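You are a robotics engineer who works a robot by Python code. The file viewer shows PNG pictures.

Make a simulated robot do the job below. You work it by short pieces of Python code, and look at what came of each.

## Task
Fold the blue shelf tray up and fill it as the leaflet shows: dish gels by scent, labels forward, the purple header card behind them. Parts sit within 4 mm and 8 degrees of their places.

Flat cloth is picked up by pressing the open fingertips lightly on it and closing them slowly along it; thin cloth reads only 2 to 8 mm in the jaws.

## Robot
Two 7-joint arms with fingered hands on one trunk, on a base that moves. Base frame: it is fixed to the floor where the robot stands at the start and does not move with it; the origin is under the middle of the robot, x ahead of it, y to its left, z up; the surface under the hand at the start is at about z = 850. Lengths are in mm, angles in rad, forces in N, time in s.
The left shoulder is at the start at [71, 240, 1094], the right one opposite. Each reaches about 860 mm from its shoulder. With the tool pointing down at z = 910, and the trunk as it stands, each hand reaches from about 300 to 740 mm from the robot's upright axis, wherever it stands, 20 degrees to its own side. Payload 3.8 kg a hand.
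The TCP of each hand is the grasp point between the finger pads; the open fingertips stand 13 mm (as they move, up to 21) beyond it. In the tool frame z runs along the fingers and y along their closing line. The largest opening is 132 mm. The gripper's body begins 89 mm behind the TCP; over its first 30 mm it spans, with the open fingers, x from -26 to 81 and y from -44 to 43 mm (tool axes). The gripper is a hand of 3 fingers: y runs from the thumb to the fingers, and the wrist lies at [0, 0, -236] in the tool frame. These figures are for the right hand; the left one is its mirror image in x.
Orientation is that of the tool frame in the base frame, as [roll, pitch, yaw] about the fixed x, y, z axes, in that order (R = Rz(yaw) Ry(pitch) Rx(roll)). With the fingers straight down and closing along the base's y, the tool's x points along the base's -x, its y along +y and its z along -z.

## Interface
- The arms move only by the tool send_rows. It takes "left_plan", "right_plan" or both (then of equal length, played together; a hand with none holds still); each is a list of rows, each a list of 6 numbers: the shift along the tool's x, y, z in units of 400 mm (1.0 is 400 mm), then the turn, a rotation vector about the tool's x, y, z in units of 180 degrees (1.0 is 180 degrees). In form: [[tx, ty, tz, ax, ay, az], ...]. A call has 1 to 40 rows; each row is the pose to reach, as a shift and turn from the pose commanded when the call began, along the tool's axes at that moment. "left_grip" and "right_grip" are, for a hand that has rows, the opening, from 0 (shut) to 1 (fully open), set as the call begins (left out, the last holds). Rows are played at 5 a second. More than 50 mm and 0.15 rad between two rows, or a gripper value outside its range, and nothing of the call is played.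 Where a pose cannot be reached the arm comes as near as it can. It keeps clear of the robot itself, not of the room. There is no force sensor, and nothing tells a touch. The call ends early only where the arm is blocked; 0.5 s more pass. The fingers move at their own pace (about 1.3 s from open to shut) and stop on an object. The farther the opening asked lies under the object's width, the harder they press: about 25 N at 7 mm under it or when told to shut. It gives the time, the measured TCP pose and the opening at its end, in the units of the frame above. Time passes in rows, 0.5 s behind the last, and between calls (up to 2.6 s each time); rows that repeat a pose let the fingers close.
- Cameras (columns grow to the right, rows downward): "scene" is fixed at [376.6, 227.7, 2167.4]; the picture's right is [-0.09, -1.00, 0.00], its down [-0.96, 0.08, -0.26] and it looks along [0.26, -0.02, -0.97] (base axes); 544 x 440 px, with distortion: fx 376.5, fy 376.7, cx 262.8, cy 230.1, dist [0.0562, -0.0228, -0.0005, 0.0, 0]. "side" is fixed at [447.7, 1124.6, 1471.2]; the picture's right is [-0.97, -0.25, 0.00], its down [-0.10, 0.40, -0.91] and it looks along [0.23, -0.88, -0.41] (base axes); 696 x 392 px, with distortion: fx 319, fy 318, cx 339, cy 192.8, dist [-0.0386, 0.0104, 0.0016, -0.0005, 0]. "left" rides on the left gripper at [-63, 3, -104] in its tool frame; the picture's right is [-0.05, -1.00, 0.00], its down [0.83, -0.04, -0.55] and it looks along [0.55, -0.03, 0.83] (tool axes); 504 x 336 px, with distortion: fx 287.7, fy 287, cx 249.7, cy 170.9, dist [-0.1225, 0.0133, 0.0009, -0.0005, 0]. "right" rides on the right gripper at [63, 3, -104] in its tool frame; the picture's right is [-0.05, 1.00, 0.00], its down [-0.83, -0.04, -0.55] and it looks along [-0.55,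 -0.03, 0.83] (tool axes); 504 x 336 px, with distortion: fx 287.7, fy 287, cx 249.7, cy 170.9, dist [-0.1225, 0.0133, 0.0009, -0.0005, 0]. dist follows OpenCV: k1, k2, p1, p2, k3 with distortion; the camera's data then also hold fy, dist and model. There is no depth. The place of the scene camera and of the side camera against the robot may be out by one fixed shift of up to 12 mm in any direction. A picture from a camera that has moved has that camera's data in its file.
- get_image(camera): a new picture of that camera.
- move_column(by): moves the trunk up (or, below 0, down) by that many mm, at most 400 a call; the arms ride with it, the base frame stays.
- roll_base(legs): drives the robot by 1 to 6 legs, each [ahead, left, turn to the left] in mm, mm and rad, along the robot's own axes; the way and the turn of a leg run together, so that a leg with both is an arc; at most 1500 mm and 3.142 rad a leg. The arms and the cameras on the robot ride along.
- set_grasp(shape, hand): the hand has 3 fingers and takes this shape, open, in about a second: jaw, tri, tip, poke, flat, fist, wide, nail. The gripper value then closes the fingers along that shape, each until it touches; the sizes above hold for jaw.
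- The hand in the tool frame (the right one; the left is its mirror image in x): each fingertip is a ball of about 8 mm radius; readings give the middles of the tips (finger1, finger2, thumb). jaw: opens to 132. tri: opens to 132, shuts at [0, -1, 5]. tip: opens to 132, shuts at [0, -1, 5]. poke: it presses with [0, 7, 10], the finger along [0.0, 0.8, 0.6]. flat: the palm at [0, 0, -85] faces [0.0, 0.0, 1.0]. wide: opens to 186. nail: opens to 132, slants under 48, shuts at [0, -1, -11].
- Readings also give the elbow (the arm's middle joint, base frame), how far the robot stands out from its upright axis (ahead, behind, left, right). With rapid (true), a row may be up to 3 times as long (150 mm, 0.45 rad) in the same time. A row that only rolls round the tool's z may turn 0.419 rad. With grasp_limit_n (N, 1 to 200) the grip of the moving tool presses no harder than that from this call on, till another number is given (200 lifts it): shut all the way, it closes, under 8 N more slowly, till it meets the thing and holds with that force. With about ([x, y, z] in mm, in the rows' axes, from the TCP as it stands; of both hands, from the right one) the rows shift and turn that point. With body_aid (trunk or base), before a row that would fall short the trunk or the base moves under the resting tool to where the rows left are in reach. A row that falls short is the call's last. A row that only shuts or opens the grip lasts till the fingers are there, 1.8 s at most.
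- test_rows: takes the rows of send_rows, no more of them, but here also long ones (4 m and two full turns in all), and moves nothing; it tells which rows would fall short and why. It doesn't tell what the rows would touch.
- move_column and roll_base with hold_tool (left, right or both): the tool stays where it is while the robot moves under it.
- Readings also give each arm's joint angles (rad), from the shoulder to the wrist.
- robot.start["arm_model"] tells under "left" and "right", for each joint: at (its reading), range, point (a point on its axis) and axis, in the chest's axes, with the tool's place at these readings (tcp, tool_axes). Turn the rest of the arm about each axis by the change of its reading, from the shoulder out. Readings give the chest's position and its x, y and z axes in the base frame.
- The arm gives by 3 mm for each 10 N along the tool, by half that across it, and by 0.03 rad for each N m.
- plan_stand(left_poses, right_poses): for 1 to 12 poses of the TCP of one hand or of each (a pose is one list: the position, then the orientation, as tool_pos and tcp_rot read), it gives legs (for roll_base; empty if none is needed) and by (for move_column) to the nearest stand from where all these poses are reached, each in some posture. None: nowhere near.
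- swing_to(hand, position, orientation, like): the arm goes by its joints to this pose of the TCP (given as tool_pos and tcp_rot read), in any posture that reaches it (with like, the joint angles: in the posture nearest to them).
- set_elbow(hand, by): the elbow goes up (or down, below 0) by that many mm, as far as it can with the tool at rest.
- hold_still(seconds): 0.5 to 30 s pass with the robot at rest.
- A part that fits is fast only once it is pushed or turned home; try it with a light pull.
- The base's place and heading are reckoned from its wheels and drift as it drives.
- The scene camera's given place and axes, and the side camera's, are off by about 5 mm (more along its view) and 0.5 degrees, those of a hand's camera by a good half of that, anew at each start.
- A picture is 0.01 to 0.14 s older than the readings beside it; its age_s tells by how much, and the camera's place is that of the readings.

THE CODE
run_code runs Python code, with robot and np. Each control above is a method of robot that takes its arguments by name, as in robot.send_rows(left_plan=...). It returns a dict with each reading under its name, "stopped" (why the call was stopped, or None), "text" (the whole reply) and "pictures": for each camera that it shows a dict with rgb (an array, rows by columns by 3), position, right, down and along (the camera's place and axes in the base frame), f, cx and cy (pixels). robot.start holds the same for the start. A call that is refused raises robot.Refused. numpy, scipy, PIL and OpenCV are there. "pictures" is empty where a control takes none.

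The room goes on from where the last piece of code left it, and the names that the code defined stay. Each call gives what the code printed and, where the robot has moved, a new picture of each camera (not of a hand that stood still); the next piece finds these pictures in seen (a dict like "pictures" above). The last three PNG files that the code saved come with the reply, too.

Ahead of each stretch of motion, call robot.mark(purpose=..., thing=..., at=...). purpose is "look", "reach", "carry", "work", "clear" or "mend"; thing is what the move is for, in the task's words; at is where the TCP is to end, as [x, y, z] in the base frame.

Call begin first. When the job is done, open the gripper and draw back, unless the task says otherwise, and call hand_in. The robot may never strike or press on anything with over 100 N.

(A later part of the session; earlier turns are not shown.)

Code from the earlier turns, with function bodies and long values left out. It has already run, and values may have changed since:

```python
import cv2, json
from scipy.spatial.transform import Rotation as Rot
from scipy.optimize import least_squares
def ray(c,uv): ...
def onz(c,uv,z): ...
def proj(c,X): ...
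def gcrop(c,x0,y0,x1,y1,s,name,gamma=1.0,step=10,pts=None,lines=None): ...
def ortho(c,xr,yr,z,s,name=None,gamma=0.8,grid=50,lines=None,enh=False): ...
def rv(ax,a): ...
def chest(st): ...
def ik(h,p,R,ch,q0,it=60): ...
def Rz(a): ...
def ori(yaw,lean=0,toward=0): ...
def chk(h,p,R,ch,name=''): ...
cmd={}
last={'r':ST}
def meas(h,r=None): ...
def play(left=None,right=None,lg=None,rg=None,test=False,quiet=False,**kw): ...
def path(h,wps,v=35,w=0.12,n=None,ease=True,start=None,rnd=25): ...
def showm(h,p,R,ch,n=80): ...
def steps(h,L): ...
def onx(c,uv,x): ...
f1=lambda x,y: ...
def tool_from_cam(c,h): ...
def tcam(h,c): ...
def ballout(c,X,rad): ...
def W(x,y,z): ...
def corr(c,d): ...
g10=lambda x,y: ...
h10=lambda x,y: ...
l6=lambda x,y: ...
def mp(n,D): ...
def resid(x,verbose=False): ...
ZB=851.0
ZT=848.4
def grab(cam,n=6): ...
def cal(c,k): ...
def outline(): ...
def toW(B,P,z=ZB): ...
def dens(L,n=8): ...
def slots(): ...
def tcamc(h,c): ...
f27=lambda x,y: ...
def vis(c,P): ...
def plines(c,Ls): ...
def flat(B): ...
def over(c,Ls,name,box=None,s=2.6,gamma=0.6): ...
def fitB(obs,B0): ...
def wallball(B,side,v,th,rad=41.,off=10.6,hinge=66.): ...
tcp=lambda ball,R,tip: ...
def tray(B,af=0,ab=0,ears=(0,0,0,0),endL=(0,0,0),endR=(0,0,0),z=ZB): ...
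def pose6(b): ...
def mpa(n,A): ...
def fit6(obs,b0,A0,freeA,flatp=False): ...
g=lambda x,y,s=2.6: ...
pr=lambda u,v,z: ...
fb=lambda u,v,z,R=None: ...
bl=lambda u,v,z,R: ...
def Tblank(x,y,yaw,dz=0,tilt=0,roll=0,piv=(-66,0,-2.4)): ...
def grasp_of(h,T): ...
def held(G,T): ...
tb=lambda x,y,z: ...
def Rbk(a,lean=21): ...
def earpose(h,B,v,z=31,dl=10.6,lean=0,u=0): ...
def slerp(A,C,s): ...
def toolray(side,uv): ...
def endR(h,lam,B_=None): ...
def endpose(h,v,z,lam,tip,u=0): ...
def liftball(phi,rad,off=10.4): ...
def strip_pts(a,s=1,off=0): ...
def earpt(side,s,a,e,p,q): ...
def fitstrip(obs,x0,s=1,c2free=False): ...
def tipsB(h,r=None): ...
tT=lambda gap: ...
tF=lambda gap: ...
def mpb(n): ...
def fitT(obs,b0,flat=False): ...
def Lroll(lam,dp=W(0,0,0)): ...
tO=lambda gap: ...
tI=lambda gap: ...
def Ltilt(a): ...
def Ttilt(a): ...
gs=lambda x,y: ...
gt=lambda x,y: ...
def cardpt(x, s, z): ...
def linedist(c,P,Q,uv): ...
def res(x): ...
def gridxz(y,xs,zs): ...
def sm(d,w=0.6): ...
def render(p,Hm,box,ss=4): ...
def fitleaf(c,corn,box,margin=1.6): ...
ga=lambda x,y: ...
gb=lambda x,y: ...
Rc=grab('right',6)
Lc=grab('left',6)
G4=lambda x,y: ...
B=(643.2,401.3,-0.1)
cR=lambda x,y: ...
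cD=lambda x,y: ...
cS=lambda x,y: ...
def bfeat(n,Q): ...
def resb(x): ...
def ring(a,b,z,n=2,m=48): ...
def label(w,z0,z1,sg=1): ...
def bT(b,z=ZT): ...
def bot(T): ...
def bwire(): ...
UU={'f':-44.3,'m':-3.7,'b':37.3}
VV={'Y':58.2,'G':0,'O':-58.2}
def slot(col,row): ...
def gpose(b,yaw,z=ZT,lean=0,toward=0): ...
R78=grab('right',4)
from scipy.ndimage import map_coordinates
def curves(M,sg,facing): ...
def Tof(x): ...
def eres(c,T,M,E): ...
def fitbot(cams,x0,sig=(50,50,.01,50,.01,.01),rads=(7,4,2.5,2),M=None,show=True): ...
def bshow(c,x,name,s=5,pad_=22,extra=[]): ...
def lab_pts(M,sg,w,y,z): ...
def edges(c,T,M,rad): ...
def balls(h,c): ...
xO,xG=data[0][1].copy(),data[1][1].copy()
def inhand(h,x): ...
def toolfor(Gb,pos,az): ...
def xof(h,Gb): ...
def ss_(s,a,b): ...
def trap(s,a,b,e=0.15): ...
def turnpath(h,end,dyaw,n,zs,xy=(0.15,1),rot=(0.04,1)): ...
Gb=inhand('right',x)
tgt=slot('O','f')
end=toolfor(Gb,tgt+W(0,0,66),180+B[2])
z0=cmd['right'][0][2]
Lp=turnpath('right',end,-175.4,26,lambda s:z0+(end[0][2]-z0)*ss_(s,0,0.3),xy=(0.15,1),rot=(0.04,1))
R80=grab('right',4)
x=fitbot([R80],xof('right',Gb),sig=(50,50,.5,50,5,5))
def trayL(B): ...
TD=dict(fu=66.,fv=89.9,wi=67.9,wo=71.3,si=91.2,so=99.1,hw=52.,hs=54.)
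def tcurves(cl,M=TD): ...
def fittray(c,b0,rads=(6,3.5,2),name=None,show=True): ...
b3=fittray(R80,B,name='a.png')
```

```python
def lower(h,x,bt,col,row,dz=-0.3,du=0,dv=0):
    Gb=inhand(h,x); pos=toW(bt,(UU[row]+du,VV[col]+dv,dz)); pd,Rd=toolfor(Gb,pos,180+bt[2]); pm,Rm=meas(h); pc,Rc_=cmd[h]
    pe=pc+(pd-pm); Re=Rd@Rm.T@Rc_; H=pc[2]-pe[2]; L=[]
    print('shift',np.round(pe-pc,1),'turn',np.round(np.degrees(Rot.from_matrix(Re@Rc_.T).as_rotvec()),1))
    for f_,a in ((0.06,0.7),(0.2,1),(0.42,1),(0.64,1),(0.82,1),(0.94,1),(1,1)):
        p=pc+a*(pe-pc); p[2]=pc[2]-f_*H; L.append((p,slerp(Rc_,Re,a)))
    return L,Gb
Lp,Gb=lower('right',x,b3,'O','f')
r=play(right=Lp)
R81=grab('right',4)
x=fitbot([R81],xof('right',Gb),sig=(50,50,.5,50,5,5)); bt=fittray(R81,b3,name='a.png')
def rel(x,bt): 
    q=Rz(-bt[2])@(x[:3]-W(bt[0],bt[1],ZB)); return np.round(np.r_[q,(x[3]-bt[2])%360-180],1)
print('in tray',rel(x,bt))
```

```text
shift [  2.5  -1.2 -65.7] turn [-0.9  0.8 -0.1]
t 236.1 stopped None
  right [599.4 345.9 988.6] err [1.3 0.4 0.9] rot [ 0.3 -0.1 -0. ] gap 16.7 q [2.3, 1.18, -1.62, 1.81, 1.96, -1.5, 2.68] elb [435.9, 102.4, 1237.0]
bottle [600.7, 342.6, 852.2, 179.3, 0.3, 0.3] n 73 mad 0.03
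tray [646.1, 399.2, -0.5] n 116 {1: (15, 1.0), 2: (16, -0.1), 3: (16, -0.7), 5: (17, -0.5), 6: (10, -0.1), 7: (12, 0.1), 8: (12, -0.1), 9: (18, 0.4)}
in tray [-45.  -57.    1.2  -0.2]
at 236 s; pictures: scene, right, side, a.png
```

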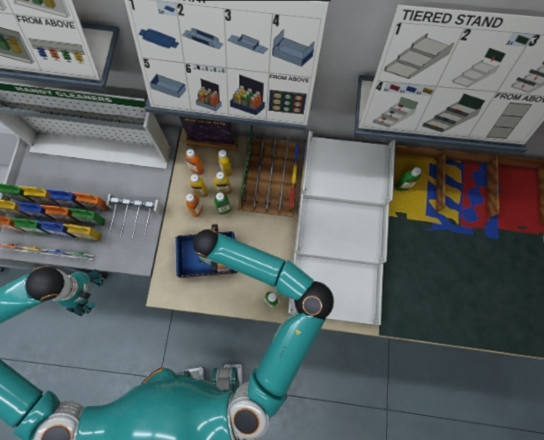

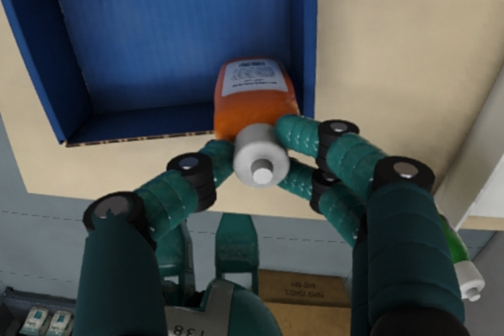

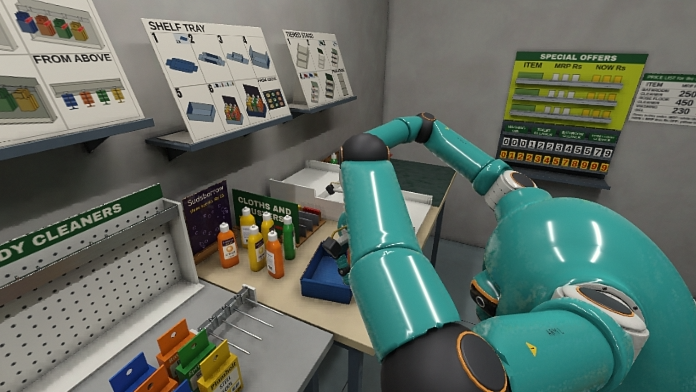

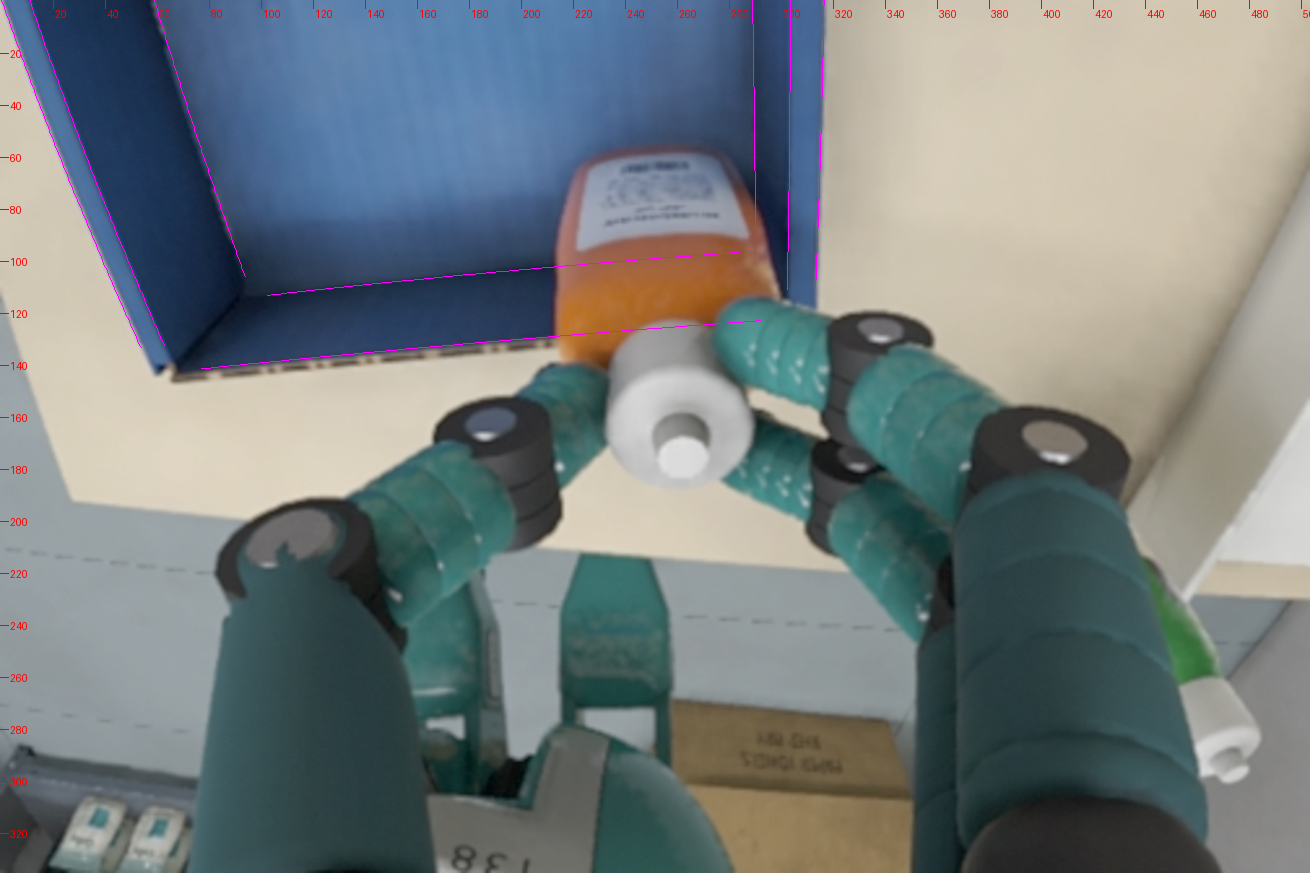

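```python
def capintool(h,x):
    p,R=meas(h); T=Tof(x); return R.T@(T[0]+T[1]@W(0,0,133.5)-p)
print('held cap in tool',capintool('right',x))
PL={'Of':rel(x,bt)}
p0,R0=cmd['right']
robot.mark(purpose='clear',thing='orange dish gel',at=(p0+W(0,0,40)).tolist())
play(right=[(p0,R0),(p0,R0),(p0+W(0,0,8),R0),(p0+W(0,0,26),R0)],rg=46/132,quiet=True) if False else None
pg,Rg=gpose((470.2,192.6),-50)
n=22; L=[(p0,R0),(p0,R0)]
zs=lambda s:p0[2]+48*ss_(s,0,0.2)-(p0[2]+48-pg[2])*ss_(s,0.8,1)
L+=turnpath('right',(pg,Rg),130,n,zs,xy=(0.12,0.86),rot=(0.1,0.95))
print(steps('right',L),[np.round(p[0]).tolist() for p in L])
```

```text
held cap in tool [2.  3.7 2.9]
(np.float64(18.431923300726073), 0.14473535472754903) [[598.0, 345.0, 988.0], [598.0, 345.0, 988.0], [598.0, 345.0, 994.0], [598.0, 345.0, 1008.0], [598.0, 345.0, 1024.0], [596.0, 342.0, 1035.0], [591.0, 337.0, 1036.0], [584.0, 329.0, 1036.0], [575.0, 318.0, 1036.0], [565.0, 306.0, 1036.0], [555.0, 293.0, 1036.0], [543.0, 280.0, 1036.0], [531.0, 266.0, 1036.0], [519.0, 252.0, 1036.0], [508.0, 238.0, 1036.0], [497.0, 225.0, 1036.0], [488.0, 214.0, 1036.0], [480.0, 205.0, 1036.0], [474.0, 198.0, 1036.0], [470.0, 193.0, 1035.0], [469.0, 192.0, 1024.0], [469.0, 192.0, 1008.0], [469.0, 192.0, 993.0], [469.0, 192.0, 986.0]]
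at 236 s; pictures: none, as the robot has not moved
```

```python
def gpose(b,yaw,z=ZT,lean=0,toward=0):
    R=ori(yaw,lean,toward); c=W(b[0],b[1],z+133.5)
    return (c-R@W(0,3.0,4.0),R)
pg,Rg=gpose((470.2,192.6),-50)
robot.mark(purpose='clear',thing='orange dish gel',at=(p0+W(0,0,45)).tolist())
L=turnpath('right',(pg,Rg),130,n,zs,xy=(0.14,0.82),rot=(0.1,0.95))
play(right=[(p0,R0)],rg=46/132,quiet=True)
robot.mark(purpose='reach',thing='green dish gel',at=pg.tolist())
r=play(right=L)
R82=grab('right',4)
x=fitbot([R82],xG); print('cap in tool',capintool('right',x)); bshow(R82,x,'a.png',pad_=60)
```

```text
t 242.4 stopped None
  right [466.9 190.6 985.4] err [-1.  -0.1 -0.5] rot [ 0.1  0.  -0.1] gap 45.6 q [2.06, 1.86, -1.36, 2.3, 1.95, -1.58, 0.21] elb [265.2, -27.0, 1208.1]
bottle [472.3, 192.6, 848.4, -48.6, 0.0, 0.0] n 15 mad 0.60
cap in tool [-2.   5.4  3.5]
at 242 s; pictures: scene, right, side, a.png
```

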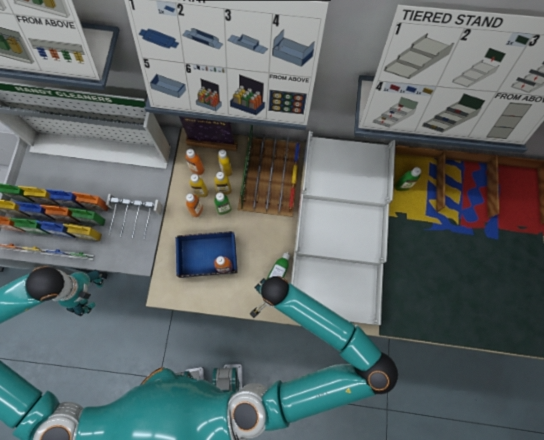

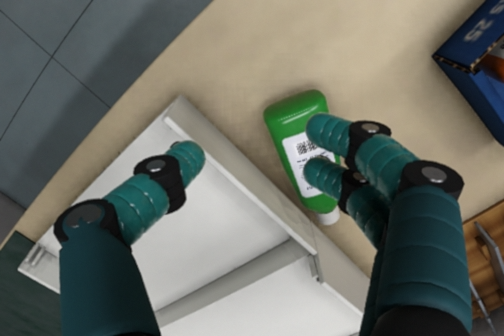

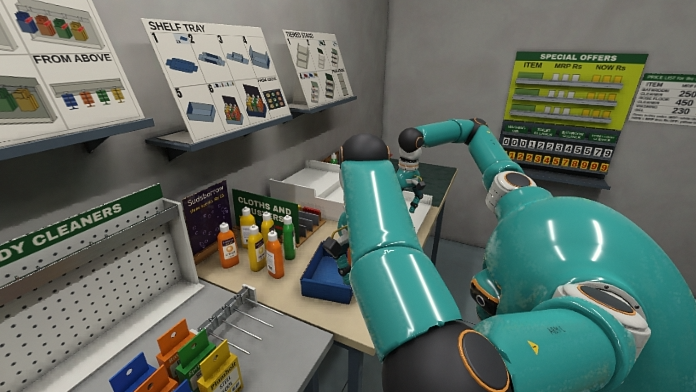

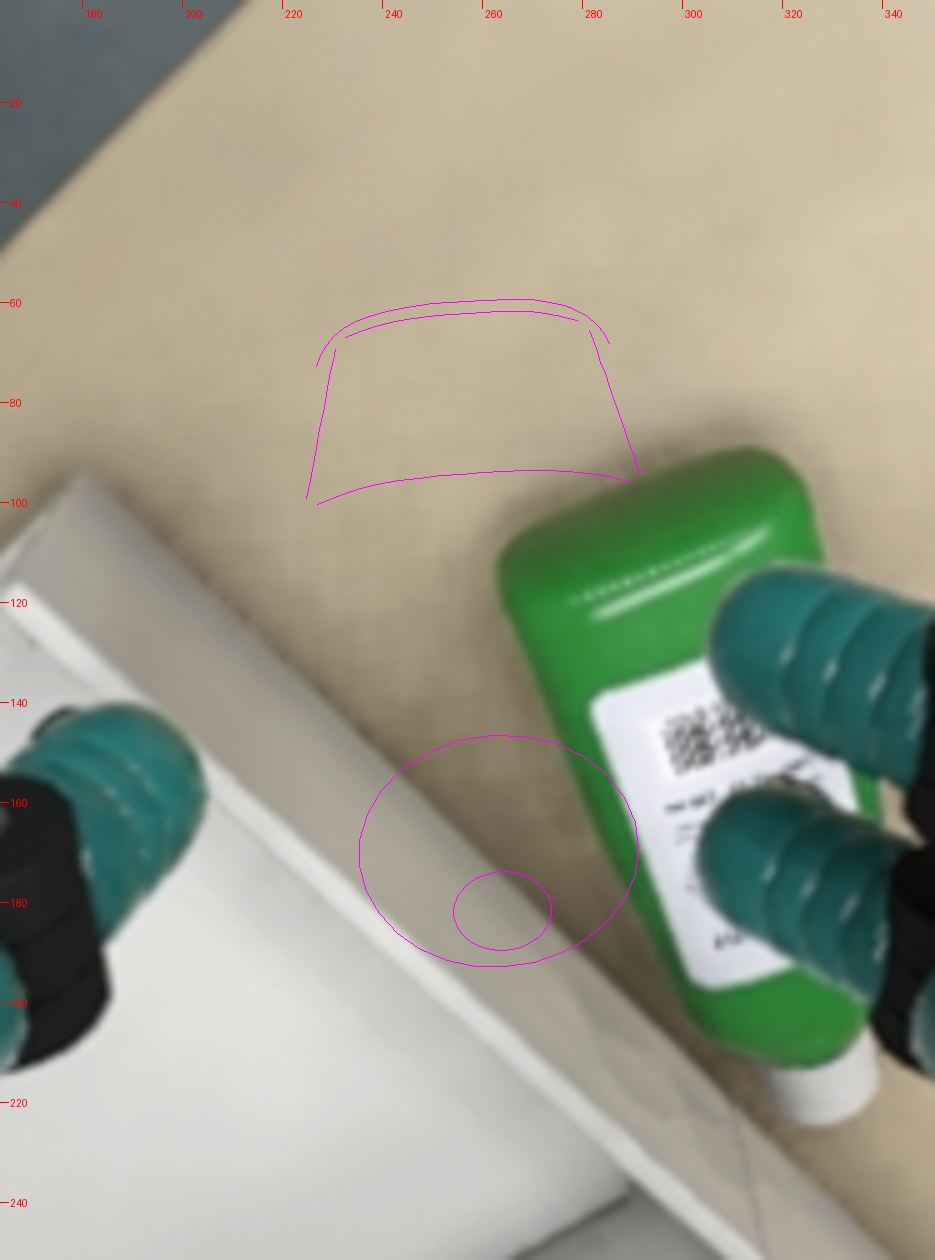

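```python
print(last['r']['text'])
print([np.round(p[0]).tolist() for p in L][-8:])
S82=grab('scene',8); D82=grab('side',8); L82=grab('left',6)
gcrop(R82,130,60,400,336,4,'a.png',0.8,step=20)
ortho(S82,(400,760),(60,520),865,2.6,'b.png')
gcrop(L82,0,0,504,336,2.4,'c.png',0.8,step=20)
```

```text
time_s: 242.4
left_tool_pos: [518.7, 689.9, 1084.5]
left_tcp_rot: [3.14, -0.002, -2.091]
left_finger_gap: 39.4
left_shape: jaw
left_fingertips: [[-12.3, 28.4, 4.9], [11.7, 27.8, 6.2], [-0.8, -29.6, 4.3]]
left_joint angles: [2.18, 1.307, -1.121, 1.977, -1.073, 1.826, 0.737]
left_elbow: [407.4, 953.4, 1233.6]
right_tool_pos: [466.9, 190.6, 985.4]
right_tcp_rot: [3.14, -0.002, 2.268]
right_finger_gap: 45.6
right_shape: jaw
right_fingertips: [[12.3, 31.7, 4.9], [-11.8, 30.8, 5.5], [0.3, -32.2, 3.6]]
right_joint angles: [2.056, 1.857, -1.36, 2.3, 1.95, -1.576, 0.209]
right_elbow: [265.2, -27.0, 1208.1]
right joints allow a turn about the tool's z of: [2.793, -3.142]
trunk travel left (down, up): [-400.0, 81.0]
robot x, y, heading: [111.7, 508.4, -0.0]
stands out: [472.0, 280.0, 509.0, 610.0]
chest position: [145.0, 508.1, 1103.8]
chest axes: [[0.9168, 0.0024, -0.3993], [-0.0026, 1.0, 0.0], [0.3993, 0.0011, 0.9168]]
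[[482.0, 207.0, 1036.0], [475.0, 199.0, 1036.0], [470.0, 193.0, 1036.0], [468.0, 191.0, 1035.0], [468.0, 191.0, 1024.0], [468.0, 191.0, 1007.0], [468.0, 191.0, 992.0], [468.0, 191.0, 986.0]]
at 242 s; pictures: a.png, b.png, c.png
```

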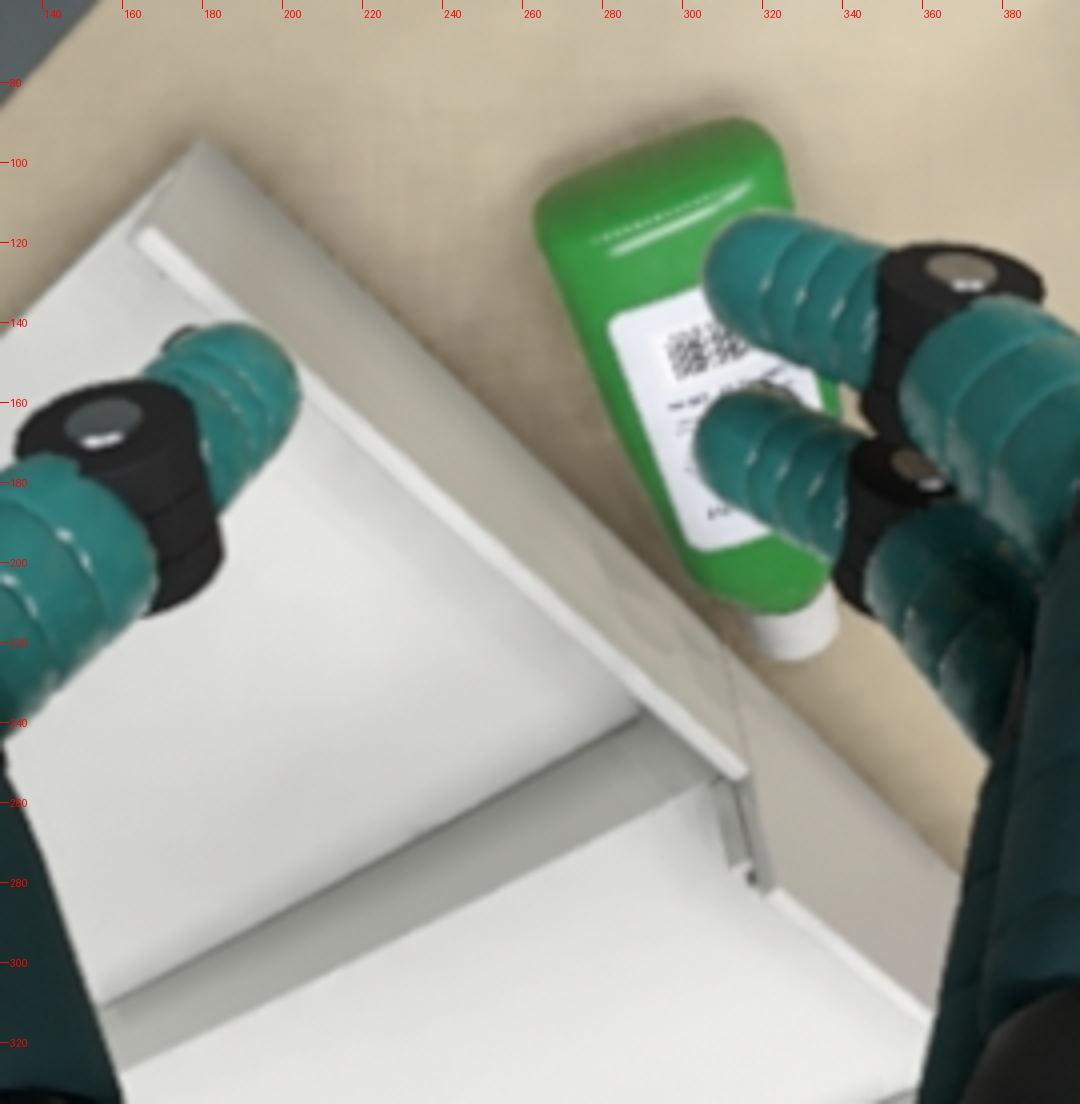

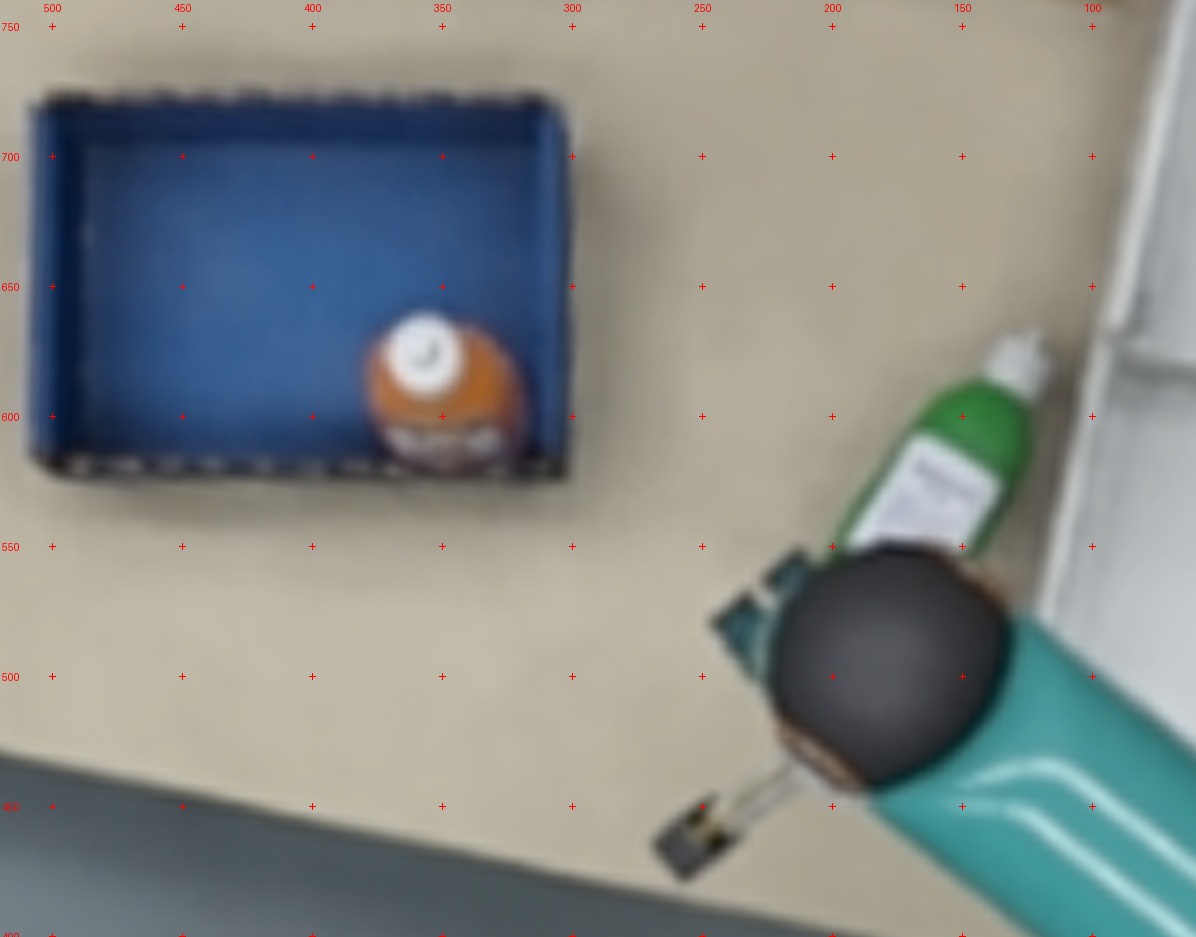

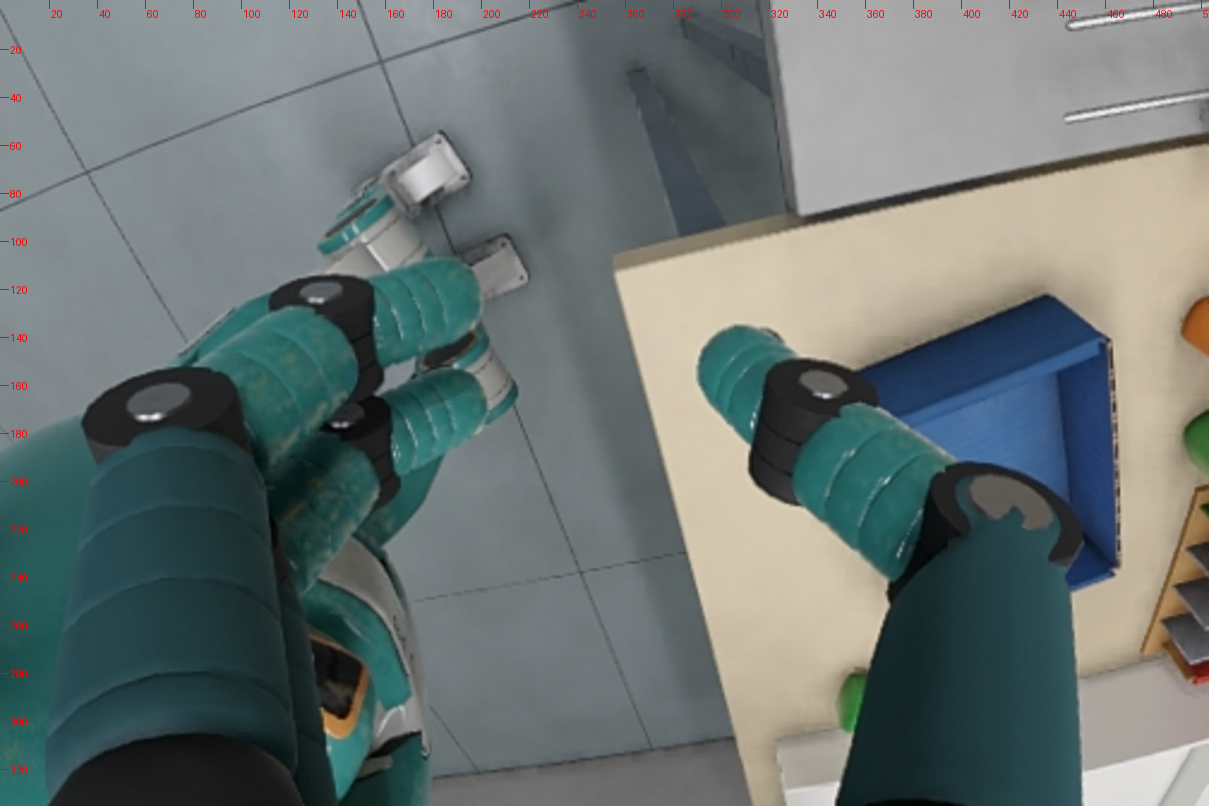

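```python
c4=lambda x,y:(130+x/4-.5,60+y/4-.5)
def Tly(v): 
    a=np.radians(v[3]); return (np.array(v[:3]),rv(W(-np.sin(a),np.cos(a),0),np.radians(90+v[4]))@Rz(v[3]+v[5]))
ob={ (-15.5,19,22.1):(606,318), (-15,19,91.1):(692,553), (0,0,141.7):None}
so_=lambda px,py:(760-py/2.6,520-px/2.6)
def fl(v):
    T=Tly(v); e=[]
    for P_,uv in [((-16.1,-19.1,22.1),(606,318)),((-14.3,-19.1,91.1),(693,554))]: e+=list(proj(R82,T[0]+T[1]@np.array(P_))-c4(*uv))
    for P_,q in [((-14.3,19.1,91.1),(918,432)),((-14.3,-19.1,91.1),(1005,482)),((0,0,149),(1034,332))]:
        e+=list((proj(S82,T[0]+T[1]@np.array(P_))-proj(S82,W(*so_(*q),865)))*1.0)
    return np.r_[e,(v[2]-ZT-18.5)*2,(v[4]-1)*1,v[5]*1]
s=least_squares(fl,[500,200,867,-31,1,0]); print(np.round(s.x,1),np.round(s.fun,1)); vl=s.x; TL=Tly(vl)
for n_,uv in [('wall foot front',(205,138)),('wall foot mid',(720,645)),('wall foot far',(958,872))]: print(n_,np.round(onz(R82,c4(*uv),ZT),1))
w0=onz(R82,c4(205,138),ZT); w1=onz(R82,c4(958,872),ZT); wd=(w1-w0)/np.linalg.norm(w1-w0); wn=W(-wd[1],wd[0],0); print(wd,wn)
def onwall(c,uv):
    o,d=ray(c,uv); return o+d*((w0-o)@wn)/(d@wn)
for n_,uv in [('top front',(150,228)),('top end',(748,772)),('step top',(775,890)),('2nd top',(930,1012))]: print(n_,np.round(onwall(R82,c4(*uv)),1))
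for z in (0,20,40,60,80,100,133,150): print(z,'axis to wall',round((TL[0]+TL[1]@W(0,0,z)-w0)@wn,1))
over(R82,bot(TL),'a.png',(130,60,400,336),4,0.8)
```

```text
[503.8 200.1 866.9 -31.8   0.7   0.1] [ 0.1  0.4  0.  -0.2 -0.2 -0.  -0.3  0.3  0.2  0.5 -0.  -0.3  0.1]
wall foot front [426.8 142.1 848.4]
wall foot mid [623.   98.9 848.4]
wall foot far [773.2  68.5 848.4]
[ 1.  -0.2  0. ] [0.2 1.  0. ]
top front [427.  142.  898.5]
top end [619.1 101.2 899.7]
step top [619.1 101.2 935.1]
2nd top [698.   84.5 933.8]
0 axis to wall 72.8
20 axis to wall 66.0
40 axis to wall 59.3
60 axis to wall 52.5
80 axis to wall 45.7
100 axis to wall 38.9
133 axis to wall 27.8
150 axis to wall 22.0
at 242 s; pictures: a.png
```

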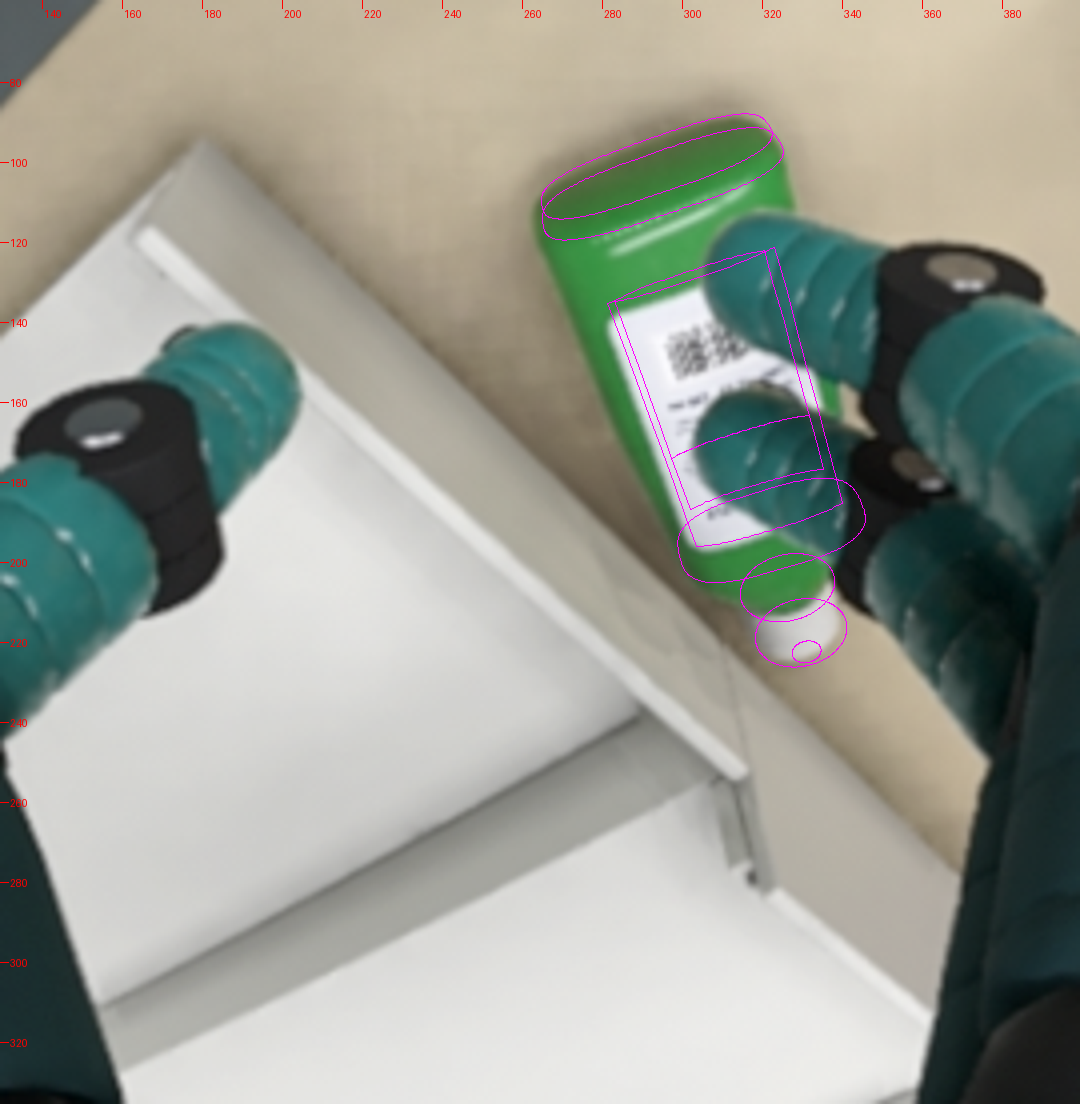

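```python
gp=TL[0]+TL[1]@W(0,0,36); Rg=ori(-31.8,6,58.2); pg=W(gp[0],gp[1],ZT+19)-Rg@W(0,0,4.5); print(pg)
Gb=(Rg.T@(TL[0]-pg),Rg.T@TL[1])
ch=chest(last['r'])
chk('right',pg,Rg,ch,'pick')
for az in (60,80,100):
  for pos in (W(480,420,930),W(500,440,930)):
    ph,Rh=toolfor(Gb,pos,az); print(az,pos,np.round(ph),round(np.degrees(Rot.from_matrix(Rg.T@Rh).magnitude())))
    chk('right',ph,Rh,ch,' hand over'); chk('left',*gpose(pos,az,pos[2]),ch,' take')
chk('left',*gpose(slot('G','f'),180,ZB),ch,'place'); chk('left',*gpose(slot('G','f'),180,ZB+66),ch,'above')
```

```text
[534.6 181.6 871.9]
pick right margin 0.43 [1.45, 1.55, -1.02, 2.08, 1.62, -1.58, -0.11] elbow [ 342.3  -13.2 1133.1] wrist [ 547.7  202.6 1107. ]
60 [480. 420. 930.] [477. 416. 966.] 121
 hand over right NO
 take left margin 0.41 [2.47, 0.55, -1.35, 1.61, -1.05, 1.59, 1.09] elbow [ 468.7  716.4 1282.7] wrist [ 482.5  418.5 1303.8]
60 [500. 440. 930.] [497. 436. 966.] 121
 hand over right NO
 take left margin 0.39 [2.43, 0.6, -1.33, 1.62, -1.08, 1.62, 1.04] elbow [ 474.1  735.1 1274.5] wrist [ 502.3  438.8 1303.8]
80 [480. 420. 930.] [479. 415. 966.] 134
 hand over right margin 0.14 [0.24, 0.91, -0.02, 2.37, 2.07, -0.64, -2.62] elbow [179.7  16.4 887.7] wrist [413.2 187.4 962.9]
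 take left margin 0.45 [2.5, 0.56, -1.39, 1.62, -1.02, 1.56, 1.42] elbow [ 463.8  718.  1291.1] wrist [ 482.8  419.8 1303.8]
80 [500. 440. 930.] [499. 435. 966.] 134
 hand over right margin 0.18 [0.34, 0.69, -0.01, 2.33, 1.83, -0.81, -2.43] elbow [199.4  67.9 839.3] wrist [433.2 207.5 963. ]
 take left margin 0.42 [2.46, 0.61, -1.38, 1.62, -1.05, 1.59, 1.37] elbow [ 469.6  736.1 1282.8] wrist [ 502.8  439.6 1303.8]
100 [480. 420. 930.] [480. 415. 966.] 147
 hand over right margin 0.41 [0.48, 0.62, 0.09, 2.1, 2.11, -1.27, -2.59] elbow [243.   90.1 831.3] wrist [496.6 178.5 962.9]
 take left margin 0.39 [2.45, 0.55, -1.31, 1.62, -1.08, 1.62, 1.8] elbow [ 472.6  718.  1275.9] wrist [ 482.9  420.4 1303.9]
100 [500. 440. 930.] [500. 435. 966.] 147
 hand over right margin 0.46 [0.56, 0.52, 0.08, 2.05, 2.01, -1.32, -2.54] elbow [266.  122.4 818.7] wrist [516.7 198.6 963. ]
 take left margin 0.36 [2.4, 0.6, -1.29, 1.62, -1.11, 1.65, 1.75] elbow [ 478.2  736.1 1266.6] wrist [ 502.9  440.4 1303.9]
place left margin 0.10 [2.21, 0.39, -1.28, 1.23, -1.37, 1.67, 2.9] elbow [ 500.6  684.4 1189.9] wrist [ 598.9  404.2 1225. ]
above left margin 0.16 [2.35, 0.39, -1.31, 1.12, -1.25, 1.73, 2.84] elbow [ 485.2  674.8 1234.2] wrist [ 599.   404.2 1290.9]
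at 242 s; pictures: none, as the robot has not moved
```

```python
def tilted(cap,az,tilt):
    a=np.radians(az); R=rv(W(-np.sin(a),np.cos(a),0),np.radians(tilt))@Rz(az); return (np.array(cap,float)-R@W(0,0,133.5),R)
def tool_T(Gb,T): R=T[1]@Gb[1].T; return (T[0]-R@Gb[0],R)
def capgrasp(T,flip,lean=0):
    R=T[1]@ori(flip,lean,0); return (T[0]+T[1]@W(0,0,133.5)-R@W(0,3,4),R)
for az,tilt,cap in ((75,30,(500,470,1060)),(90,30,(490,470,1060)),(90,35,(500,490,1060))):
    T=tilted(cap,az,tilt); ph,Rh=tool_T(Gb,T); print(az,tilt,np.round(T[0]),np.round(ph),round(np.degrees(Rot.from_matrix(Rg.T@Rh).magnitude())))
    showm('right',ph,Rh,ch,30)
    for fl_ in (0,180): chk('left',*capgrasp(T,fl_),ch,' take %d'%fl_)
for yaw in (0,180):
    print(yaw); showm('left',*gpose(slot('G','f'),yaw,ZB),ch,30)
```

```text
75 30 [483. 406. 944.] [486. 418. 978.] 118
  m 0.03 [-0.7, 2.07, 0.96, 2.48, 1.78, -0.1, -1.79] elb [ 275.8  -14.1 1211. ]
  m 0.01 [-0.32, 2.14, 0.57, 2.5, -2.75, -0.02, 2.79] elb [ 279.2   -1.6 1236.9]
  m 0.02 [-0.35, 2.13, 0.61, 2.5, -0.21, 0.02, 0.24] elb [ 279.2   -3.2 1233.6]
  m 0.01 [-0.32, 2.13, 0.57, 2.5, 0.26, 0.02, -0.23] elb [ 279.1   -1.9 1236.2]
  m 0.00 [-0.02, 2.41, 0.17, 2.51, 1.55, 0.31, -1.44] elb [ 290.4   54.2 1306.3]
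 take 0 left margin 0.60 [2.08, 0.96, -1.1, 1.91, -1.05, 1.28, 1.2] elbow [ 475.9  870.4 1199. ] wrist [ 534.   585.2 1268.2]
 take 180 left margin 0.58 [2.07, 0.97, -1.07, 1.93, -1.07, 1.29, -1.92] elbow [ 476.4  872.1 1194.7] wrist [ 528.2  586.8 1268.2]
90 30 [490. 403. 944.] [490. 417. 978.] 130
  m 0.00 [0.84, 0.25, 0.37, 2.37, 1.49, -2.0, -1.98] elb [342.3 215.  820.2]
  m 0.10 [-0.3, 2.27, 0.49, 2.29, -2.77, -0.42, 2.69] elb [ 302.1   24.  1260.2]
  m 0.00 [2.67, -0.08, 2.55, 2.38, -1.47, -2.01, 1.67] elb [ 420.9  453.5 1263.3]
  m 0.12 [0.8, 0.35, 0.32, 2.37, -1.61, 1.89, 1.16] elb [336.1 183.4 824.6]
  m 0.15 [0.71, 0.82, 0.09, 2.36, -1.44, 1.38, 1.14] elb [311.3  54.2 890.1]
  m 0.15 [0.76, 1.39, -0.24, 2.36, -1.16, 0.79, 0.96] elb [ 295.6  -29.7 1038.4]
  m 0.14 [0.97, 1.59, -0.55, 2.38, -0.95, 0.59, 0.78] elb [ 296.2  -35.2 1106.7]
  m 0.24 [-0.57, 2.17, 0.8, 2.28, -0.0, 0.39, -0.11] elb [ 297.     3.3 1228. ]
  m 0.08 [2.62, 1.63, -2.48, 2.38, 0.02, 0.34, -0.23] elb [ 312.4    2.  1243.1]
  m 0.22 [-0.32, 2.26, 0.51, 2.29, 0.35, 0.41, -0.43] elb [ 301.7   22.1 1257.7]
  m 0.01 [2.68, -0.07, 2.55, 2.38, 1.67, 1.99, -1.47] elb [ 420.7  451.7 1266. ]
  m 0.02 [-0.1, 2.54, 0.16, 2.3, 0.93, 0.61, -0.95] elb [ 314.1   86.1 1319.5]
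 take 0 left margin 0.46 [1.91, 0.89, -0.82, 2.05, -1.31, 1.43, 1.65] elbow [ 488.3  864.8 1150.3] wrist [ 492.9  590.1 1268.3]
 take 180 left margin 0.45 [1.82, 0.8, -0.69, 2.06, -1.37, 1.55, -1.44] elbow [ 496.4  849.4 1119.5] wrist [ 487.1  590.2 1268.2]
90 35 [500. 413. 951.] [500. 430. 983.] 129
  m 0.00 [0.92, 0.31, 0.27, 2.35, 1.44, -2.0, -1.92] elb [367.2 207.3 837.9]
  m 0.14 [1.31, 1.59, -0.83, 2.37, 2.09, -0.61, -2.19] elb [ 323.8  -22.6 1130.3]
  m 0.00 [-0.59, 2.23, 0.92, 2.25, 2.86, -0.38, -2.9] elb [ 311.2   15.5 1235.8]
  m 0.02 [2.73, -0.2, 2.51, 2.36, -1.42, -1.99, 1.81] elb [ 395.4  485.6 1259.2]
  m 0.06 [-0.24, 2.38, 0.49, 2.27, -2.81, -0.39, 2.82] elb [ 312.6   49.  1284.4]
  m 0.07 [0.9, 0.37, 0.24, 2.35, -1.67, 1.94, 1.23] elb [365.  188.6 841.4]
  m 0.17 [0.84, 0.85, -0.0, 2.34, -1.49, 1.41, 1.24] elb [345.8  58.5 911.6]
  m 0.17 [0.92, 1.28, -0.28, 2.35, -1.31, 0.96, 1.15] elb [ 331.1   -9.9 1021.9]
  m 0.27 [-0.74, 2.2, 1.08, 2.25, -0.43, 0.4, 0.36] elb [ 310.9    9.  1222.6]
  m 0.13 [2.67, 1.55, -2.44, 2.37, -0.17, 0.31, 0.06] elb [ 328.4   18.8 1261.3]
  m 0.03 [2.75, -0.17, 2.54, 2.36, 1.71, 1.96, -1.34] elb [ 395.   480.8 1267. ]
  m 0.22 [-0.29, 2.34, 0.56, 2.27, 0.22, 0.38, -0.22] elb [ 312.3   41.3 1275.1]
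  m 0.00 [2.77, -0.14, 2.57, 2.36, 1.7, 1.92, -1.35] elb [ 394.5  475.1 1275.6]
  m 0.17 [-0.21, 2.4, 0.46, 2.27, 0.41, 0.4, -0.39] elb [ 312.8   54.  1290. ]
  m 0.00 [-0.09, 2.57, 0.26, 2.28, 0.81, 0.51, -0.75] elb [ 314.8   95.3 1326.2]
 take 0 left margin 0.43 [1.7, 0.85, -0.58, 2.08, -1.38, 1.53, 1.61] elbow [ 485.4  876.  1091.3] wrist [ 502.8  627.9 1257.3]
 take 180 left margin 0.42 [1.67, 0.82, -0.54, 2.1, -1.4, 1.57, -1.51] elbow [ 487.5  869.3 1080.8] wrist [ 497.1  627.8 1256.9]
0
  m 0.09 [2.04, 0.28, -0.97, 1.2, 1.48, -1.89, 2.91] elb [ 505.2  667.7 1134.3]
  m 0.10 [2.18, 0.36, -1.22, 1.21, 1.72, -1.71, 2.91] elb [ 501.6  677.8 1179.3]
  m 0.33 [2.64, 0.33, -2.03, 1.21, 2.48, -1.24, 2.64] elb [ 443.   643.7 1297.9]
  m 0.03 [1.98, 0.23, -0.84, 1.2, -1.79, 1.98, -0.25] elb [ 503.5  658.9 1113. ]
  m 0.13 [2.84, 0.17, -2.42, 1.2, -0.17, 1.13, -0.78] elb [ 396.8  595.1 1324.7]
180
  m 0.09 [2.01, 0.29, -0.94, 1.23, 1.46, -1.91, -0.23] elb [ 506.5  672.  1128.2]
  m 0.45 [2.51, 0.4, -1.8, 1.23, 2.24, -1.35, -0.39] elb [ 466.   668.1 1272.5]
  m 0.02 [1.96, 0.25, -0.84, 1.22, -1.79, 1.99, 2.9] elb [ 504.9  664.4 1110.6]
  m 0.18 [2.41, 0.42, -1.63, 1.23, -1.06, 1.45, 2.82] elb [ 480.5  678.  1247.3]
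  m 0.14 [2.83, 0.2, -2.39, 1.22, -0.22, 1.13, 2.38] elb [ 400.7  603.8 1326.6]
at 242 s; pictures: none, as the robot has not moved
```

```python
def sim(h,L,q0,ch):
    q=np.array(q0,float); out=[]
    for p,R in L:
        q,e,pts=ik(h,p,R,ch,q); out.append((q,e,pts))
    return out
q0=last['r']['right_joint angles']; ql=last['r']['left_joint angles']
qg=sim('right',path('right',[(pg,Rg)]),q0,ch)[-1][0]
for az,tilt,cap in ((105,40,(520,500,1110)),(120,35,(500,490,1100)),(120,40,(520,490,1110)),(120,45,(500,490,1100)),(135,40,(500,480,1100)),(110,45,(540,500,1110))):
    T=tilted(cap,az,tilt); ph,Rh=tool_T(Gb,T)
    L=path('right',[(pg+W(0,15,110),Rg),(ph,Rh)],start=(pg,Rg)); o=sim('right',L,qg,ch)
    print(az,tilt,'base',np.round(T[0]),'tcp',np.round(ph),'cam',np.round(ph+Rh@W(85,0,-104)),round(np.degrees(Rot.from_matrix(Rg.T@Rh).magnitude())),'\n  R',np.round(o[-1][0],2),'elb',np.round(o[-1][2][3]),'wr',np.round(o[-1][2][5]),'maxerr %.3f'%max(e for _,e,_ in o),'max q6 %.2f'%max(q[5] for q,_,_ in o))
    for fl_ in (0,180):
        pl,Rl=capgrasp(T,fl_); L=path('left',[(pl,Rl)]); o=sim('left',L,ql,ch); print('  L',fl_,len(L),np.round(o[-1][0],2),'elb',np.round(o[-1][2][3]),'wr',np.round(o[-1][2][5]),'maxerr %.3f'%max(e for _,e,_ in o))
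```

```text
105 40 base [ 542.  417. 1008.] tcp [ 537.  435. 1039.] cam [ 561.  303. 1038.] 141 
  R [ 1.8  1.4 -1.1  2.   2.4 -1.  -2.5] elb [ 380.   15. 1165.] wr [ 560.  253. 1188.] maxerr 0.002 max q6 -0.89
  L 0 11 [ 2.2  1.2 -1.1  2.1 -1.2  1.1  1.7] elb [ 424.  936. 1229.] wr [ 483.  650. 1294.] maxerr 0.001
  L 180 23 [ 1.9  1.1 -0.7  2.1 -1.3  1.3 -1.3] elb [ 457.  919. 1168.] wr [ 477.  648. 1294.] maxerr 0.002
120 35 base [538. 424. 991.] tcp [ 530.  437. 1023.] cam [ 587.  316. 1011.] 155 
  R [ 1.7  1.3 -1.1  1.9  2.6 -1.1 -2.9] elb [ 407.   33. 1141.] wr [ 605.  257. 1156.] maxerr 0.002 max q6 -0.93
  L 0 12 [ 2.3  1.1 -1.2  2.2 -1.3  1.1  2.2] elb [ 430.  908. 1259.] wr [ 434.  611. 1297.] maxerr 0.001
  L 180 20 [ 2.   1.  -0.8  2.2 -1.4  1.4 -0.8] elb [ 467.  888. 1199.] wr [ 428.  608. 1297.] maxerr 0.002
120 40 base [ 563.  416. 1008.] tcp [ 553.  432. 1039.] cam [ 610.  310. 1038.] 155 
  R [ 1.8  1.3 -1.1  1.8  2.5 -1.2 -2.8] elb [ 419.   46. 1148.] wr [ 622.  262. 1188.] maxerr 0.002 max q6 -1.04
  L 0 13 [ 2.3  1.2 -1.2  2.2 -1.4  1.1  2.2] elb [ 425.  920. 1250.] wr [ 445.  625. 1294.] maxerr 0.001
  L 180 20 [ 2.   1.1 -0.8  2.2 -1.5  1.3 -0.9] elb [ 460.  903. 1194.] wr [ 440.  622. 1294.] maxerr 0.002
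120 45 base [ 547.  408. 1006.] tcp [ 536.  427. 1035.] cam [ 593.  306. 1046.] 154 
  R [ 1.8  1.3 -1.1  1.9  2.4 -1.2 -2.7] elb [ 411.   39. 1158.] wr [ 598.  268. 1199.] maxerr 0.002 max q6 -1.08
  L 0 13 [ 2.2  1.2 -1.1  2.4 -1.5  1.   2.3] elb [ 416.  937. 1243.] wr [ 418.  639. 1270.] maxerr 0.001
  L 180 21 [ 2.   1.1 -0.8  2.4 -1.6  1.2 -0.8] elb [ 450.  921. 1190.] wr [ 412.  636. 1270.] maxerr 0.002
135 40 base [561. 419. 998.] tcp [ 547.  432. 1029.] cam [ 634.  330. 1028.] 168 
  R [ 1.8  1.1 -1.1  1.6  2.5 -1.5 -3. ] elb [ 448.   77. 1134.] wr [ 658.  286. 1178.] maxerr 0.001 max q6 -1.13
  L 0 15 [ 2.4  1.1 -1.2  2.3 -1.6  1.2  2.7] elb [ 432.  888. 1276.] wr [ 393.  591. 1284.] maxerr 0.001
  L 180 19 [ 2.2  1.  -0.9  2.3 -1.6  1.4 -0.4] elb [ 468.  869. 1224.] wr [ 389.  587. 1284.] maxerr 0.002
110 45 base [ 572.  411. 1016.] tcp [ 564.  431. 1045.] cam [ 600.  302. 1056.] 145 
  R [ 1.8  1.3 -1.1  1.9  2.4 -1.2 -2.6] elb [ 409.   38. 1161.] wr [ 598.  265. 1209.] maxerr 0.002 max q6 -1.05
  L 0 12 [ 2.1  1.3 -1.1  2.1 -1.3  0.9  1.8] elb [ 418.  946. 1222.] wr [ 485.  661. 1280.] maxerr 0.001
  L 180 22 [ 1.9  1.1 -0.8  2.2 -1.4  1.2 -1.2] elb [ 447.  933. 1166.] wr [ 479.  659. 1280.] maxerr 0.002
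at 242 s; pictures: none, as the robot has not moved
```

```python
robot.mark(purpose='mend',thing='fallen green dish gel',at=pg.tolist())
pre=pg-Rg@W(0,0,42)
Lp=path('right',[(pre+W(-8,3,30),Rg),(pre,Rg)],v=25,w=0.09)
print(len(Lp),steps('right',Lp))
r=play(right=Lp,rg=64/132)
R83=grab('right',4)
def x_of_T(T):
    Rb=T[1]; z=Rb[:,2]; ax=np.cross([0,0,1],z); an=np.arctan2(np.linalg.norm(ax),z[2]); ax=ax/max(np.linalg.norm(ax),1e-9)*an
    Rr=Rot.from_rotvec(ax).as_matrix().T@Rb; return np.r_[T[0],np.degrees(np.arctan2(Rr[1,0],Rr[0,0])),np.degrees(ax[:2])]
xl=fitbot([R83],x_of_T(TL),sig=(50,50,.7,2,5,5))
wallL=[np.array([w0+W(0,0,51),w0+wd*196+W(0,0,51),w0+wd*196,w0,w0+W(0,0,51)])]
over(R83,bot(Tof(xl))+wallL+balls('right',R83),'a.png')
p,R=meas('right'); T=Tof(xl); print('grasp pt in tool',R.T@(T[0]+T[1]@W(0,0,36)-p),'axis in tool',np.round(R.T@T[1][:,2],3))
```

```text
7 (np.float64(20.24605724925692), 0.08798862534370215)
t 244.2 stopped None
  right [537.  186.4 914. ] err [0.1 1.1 0.4] rot [ 0.2  0.1 -0.1] gap 63.3 q [2.01, 1.61, -1.56, 2.07, 1.77, -1.5, -0.13] elb [340.6, -2.5, 1194.5]
bottle [502.0, 199.3, 867.4, -35.0, 48.0, 77.4] n 78 mad 0.20
grasp pt in tool [ 0.3 -2.6 47.8] axis in tool [-1.  0.  0.]
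at 244 s; pictures: scene, right, side, a.png
```

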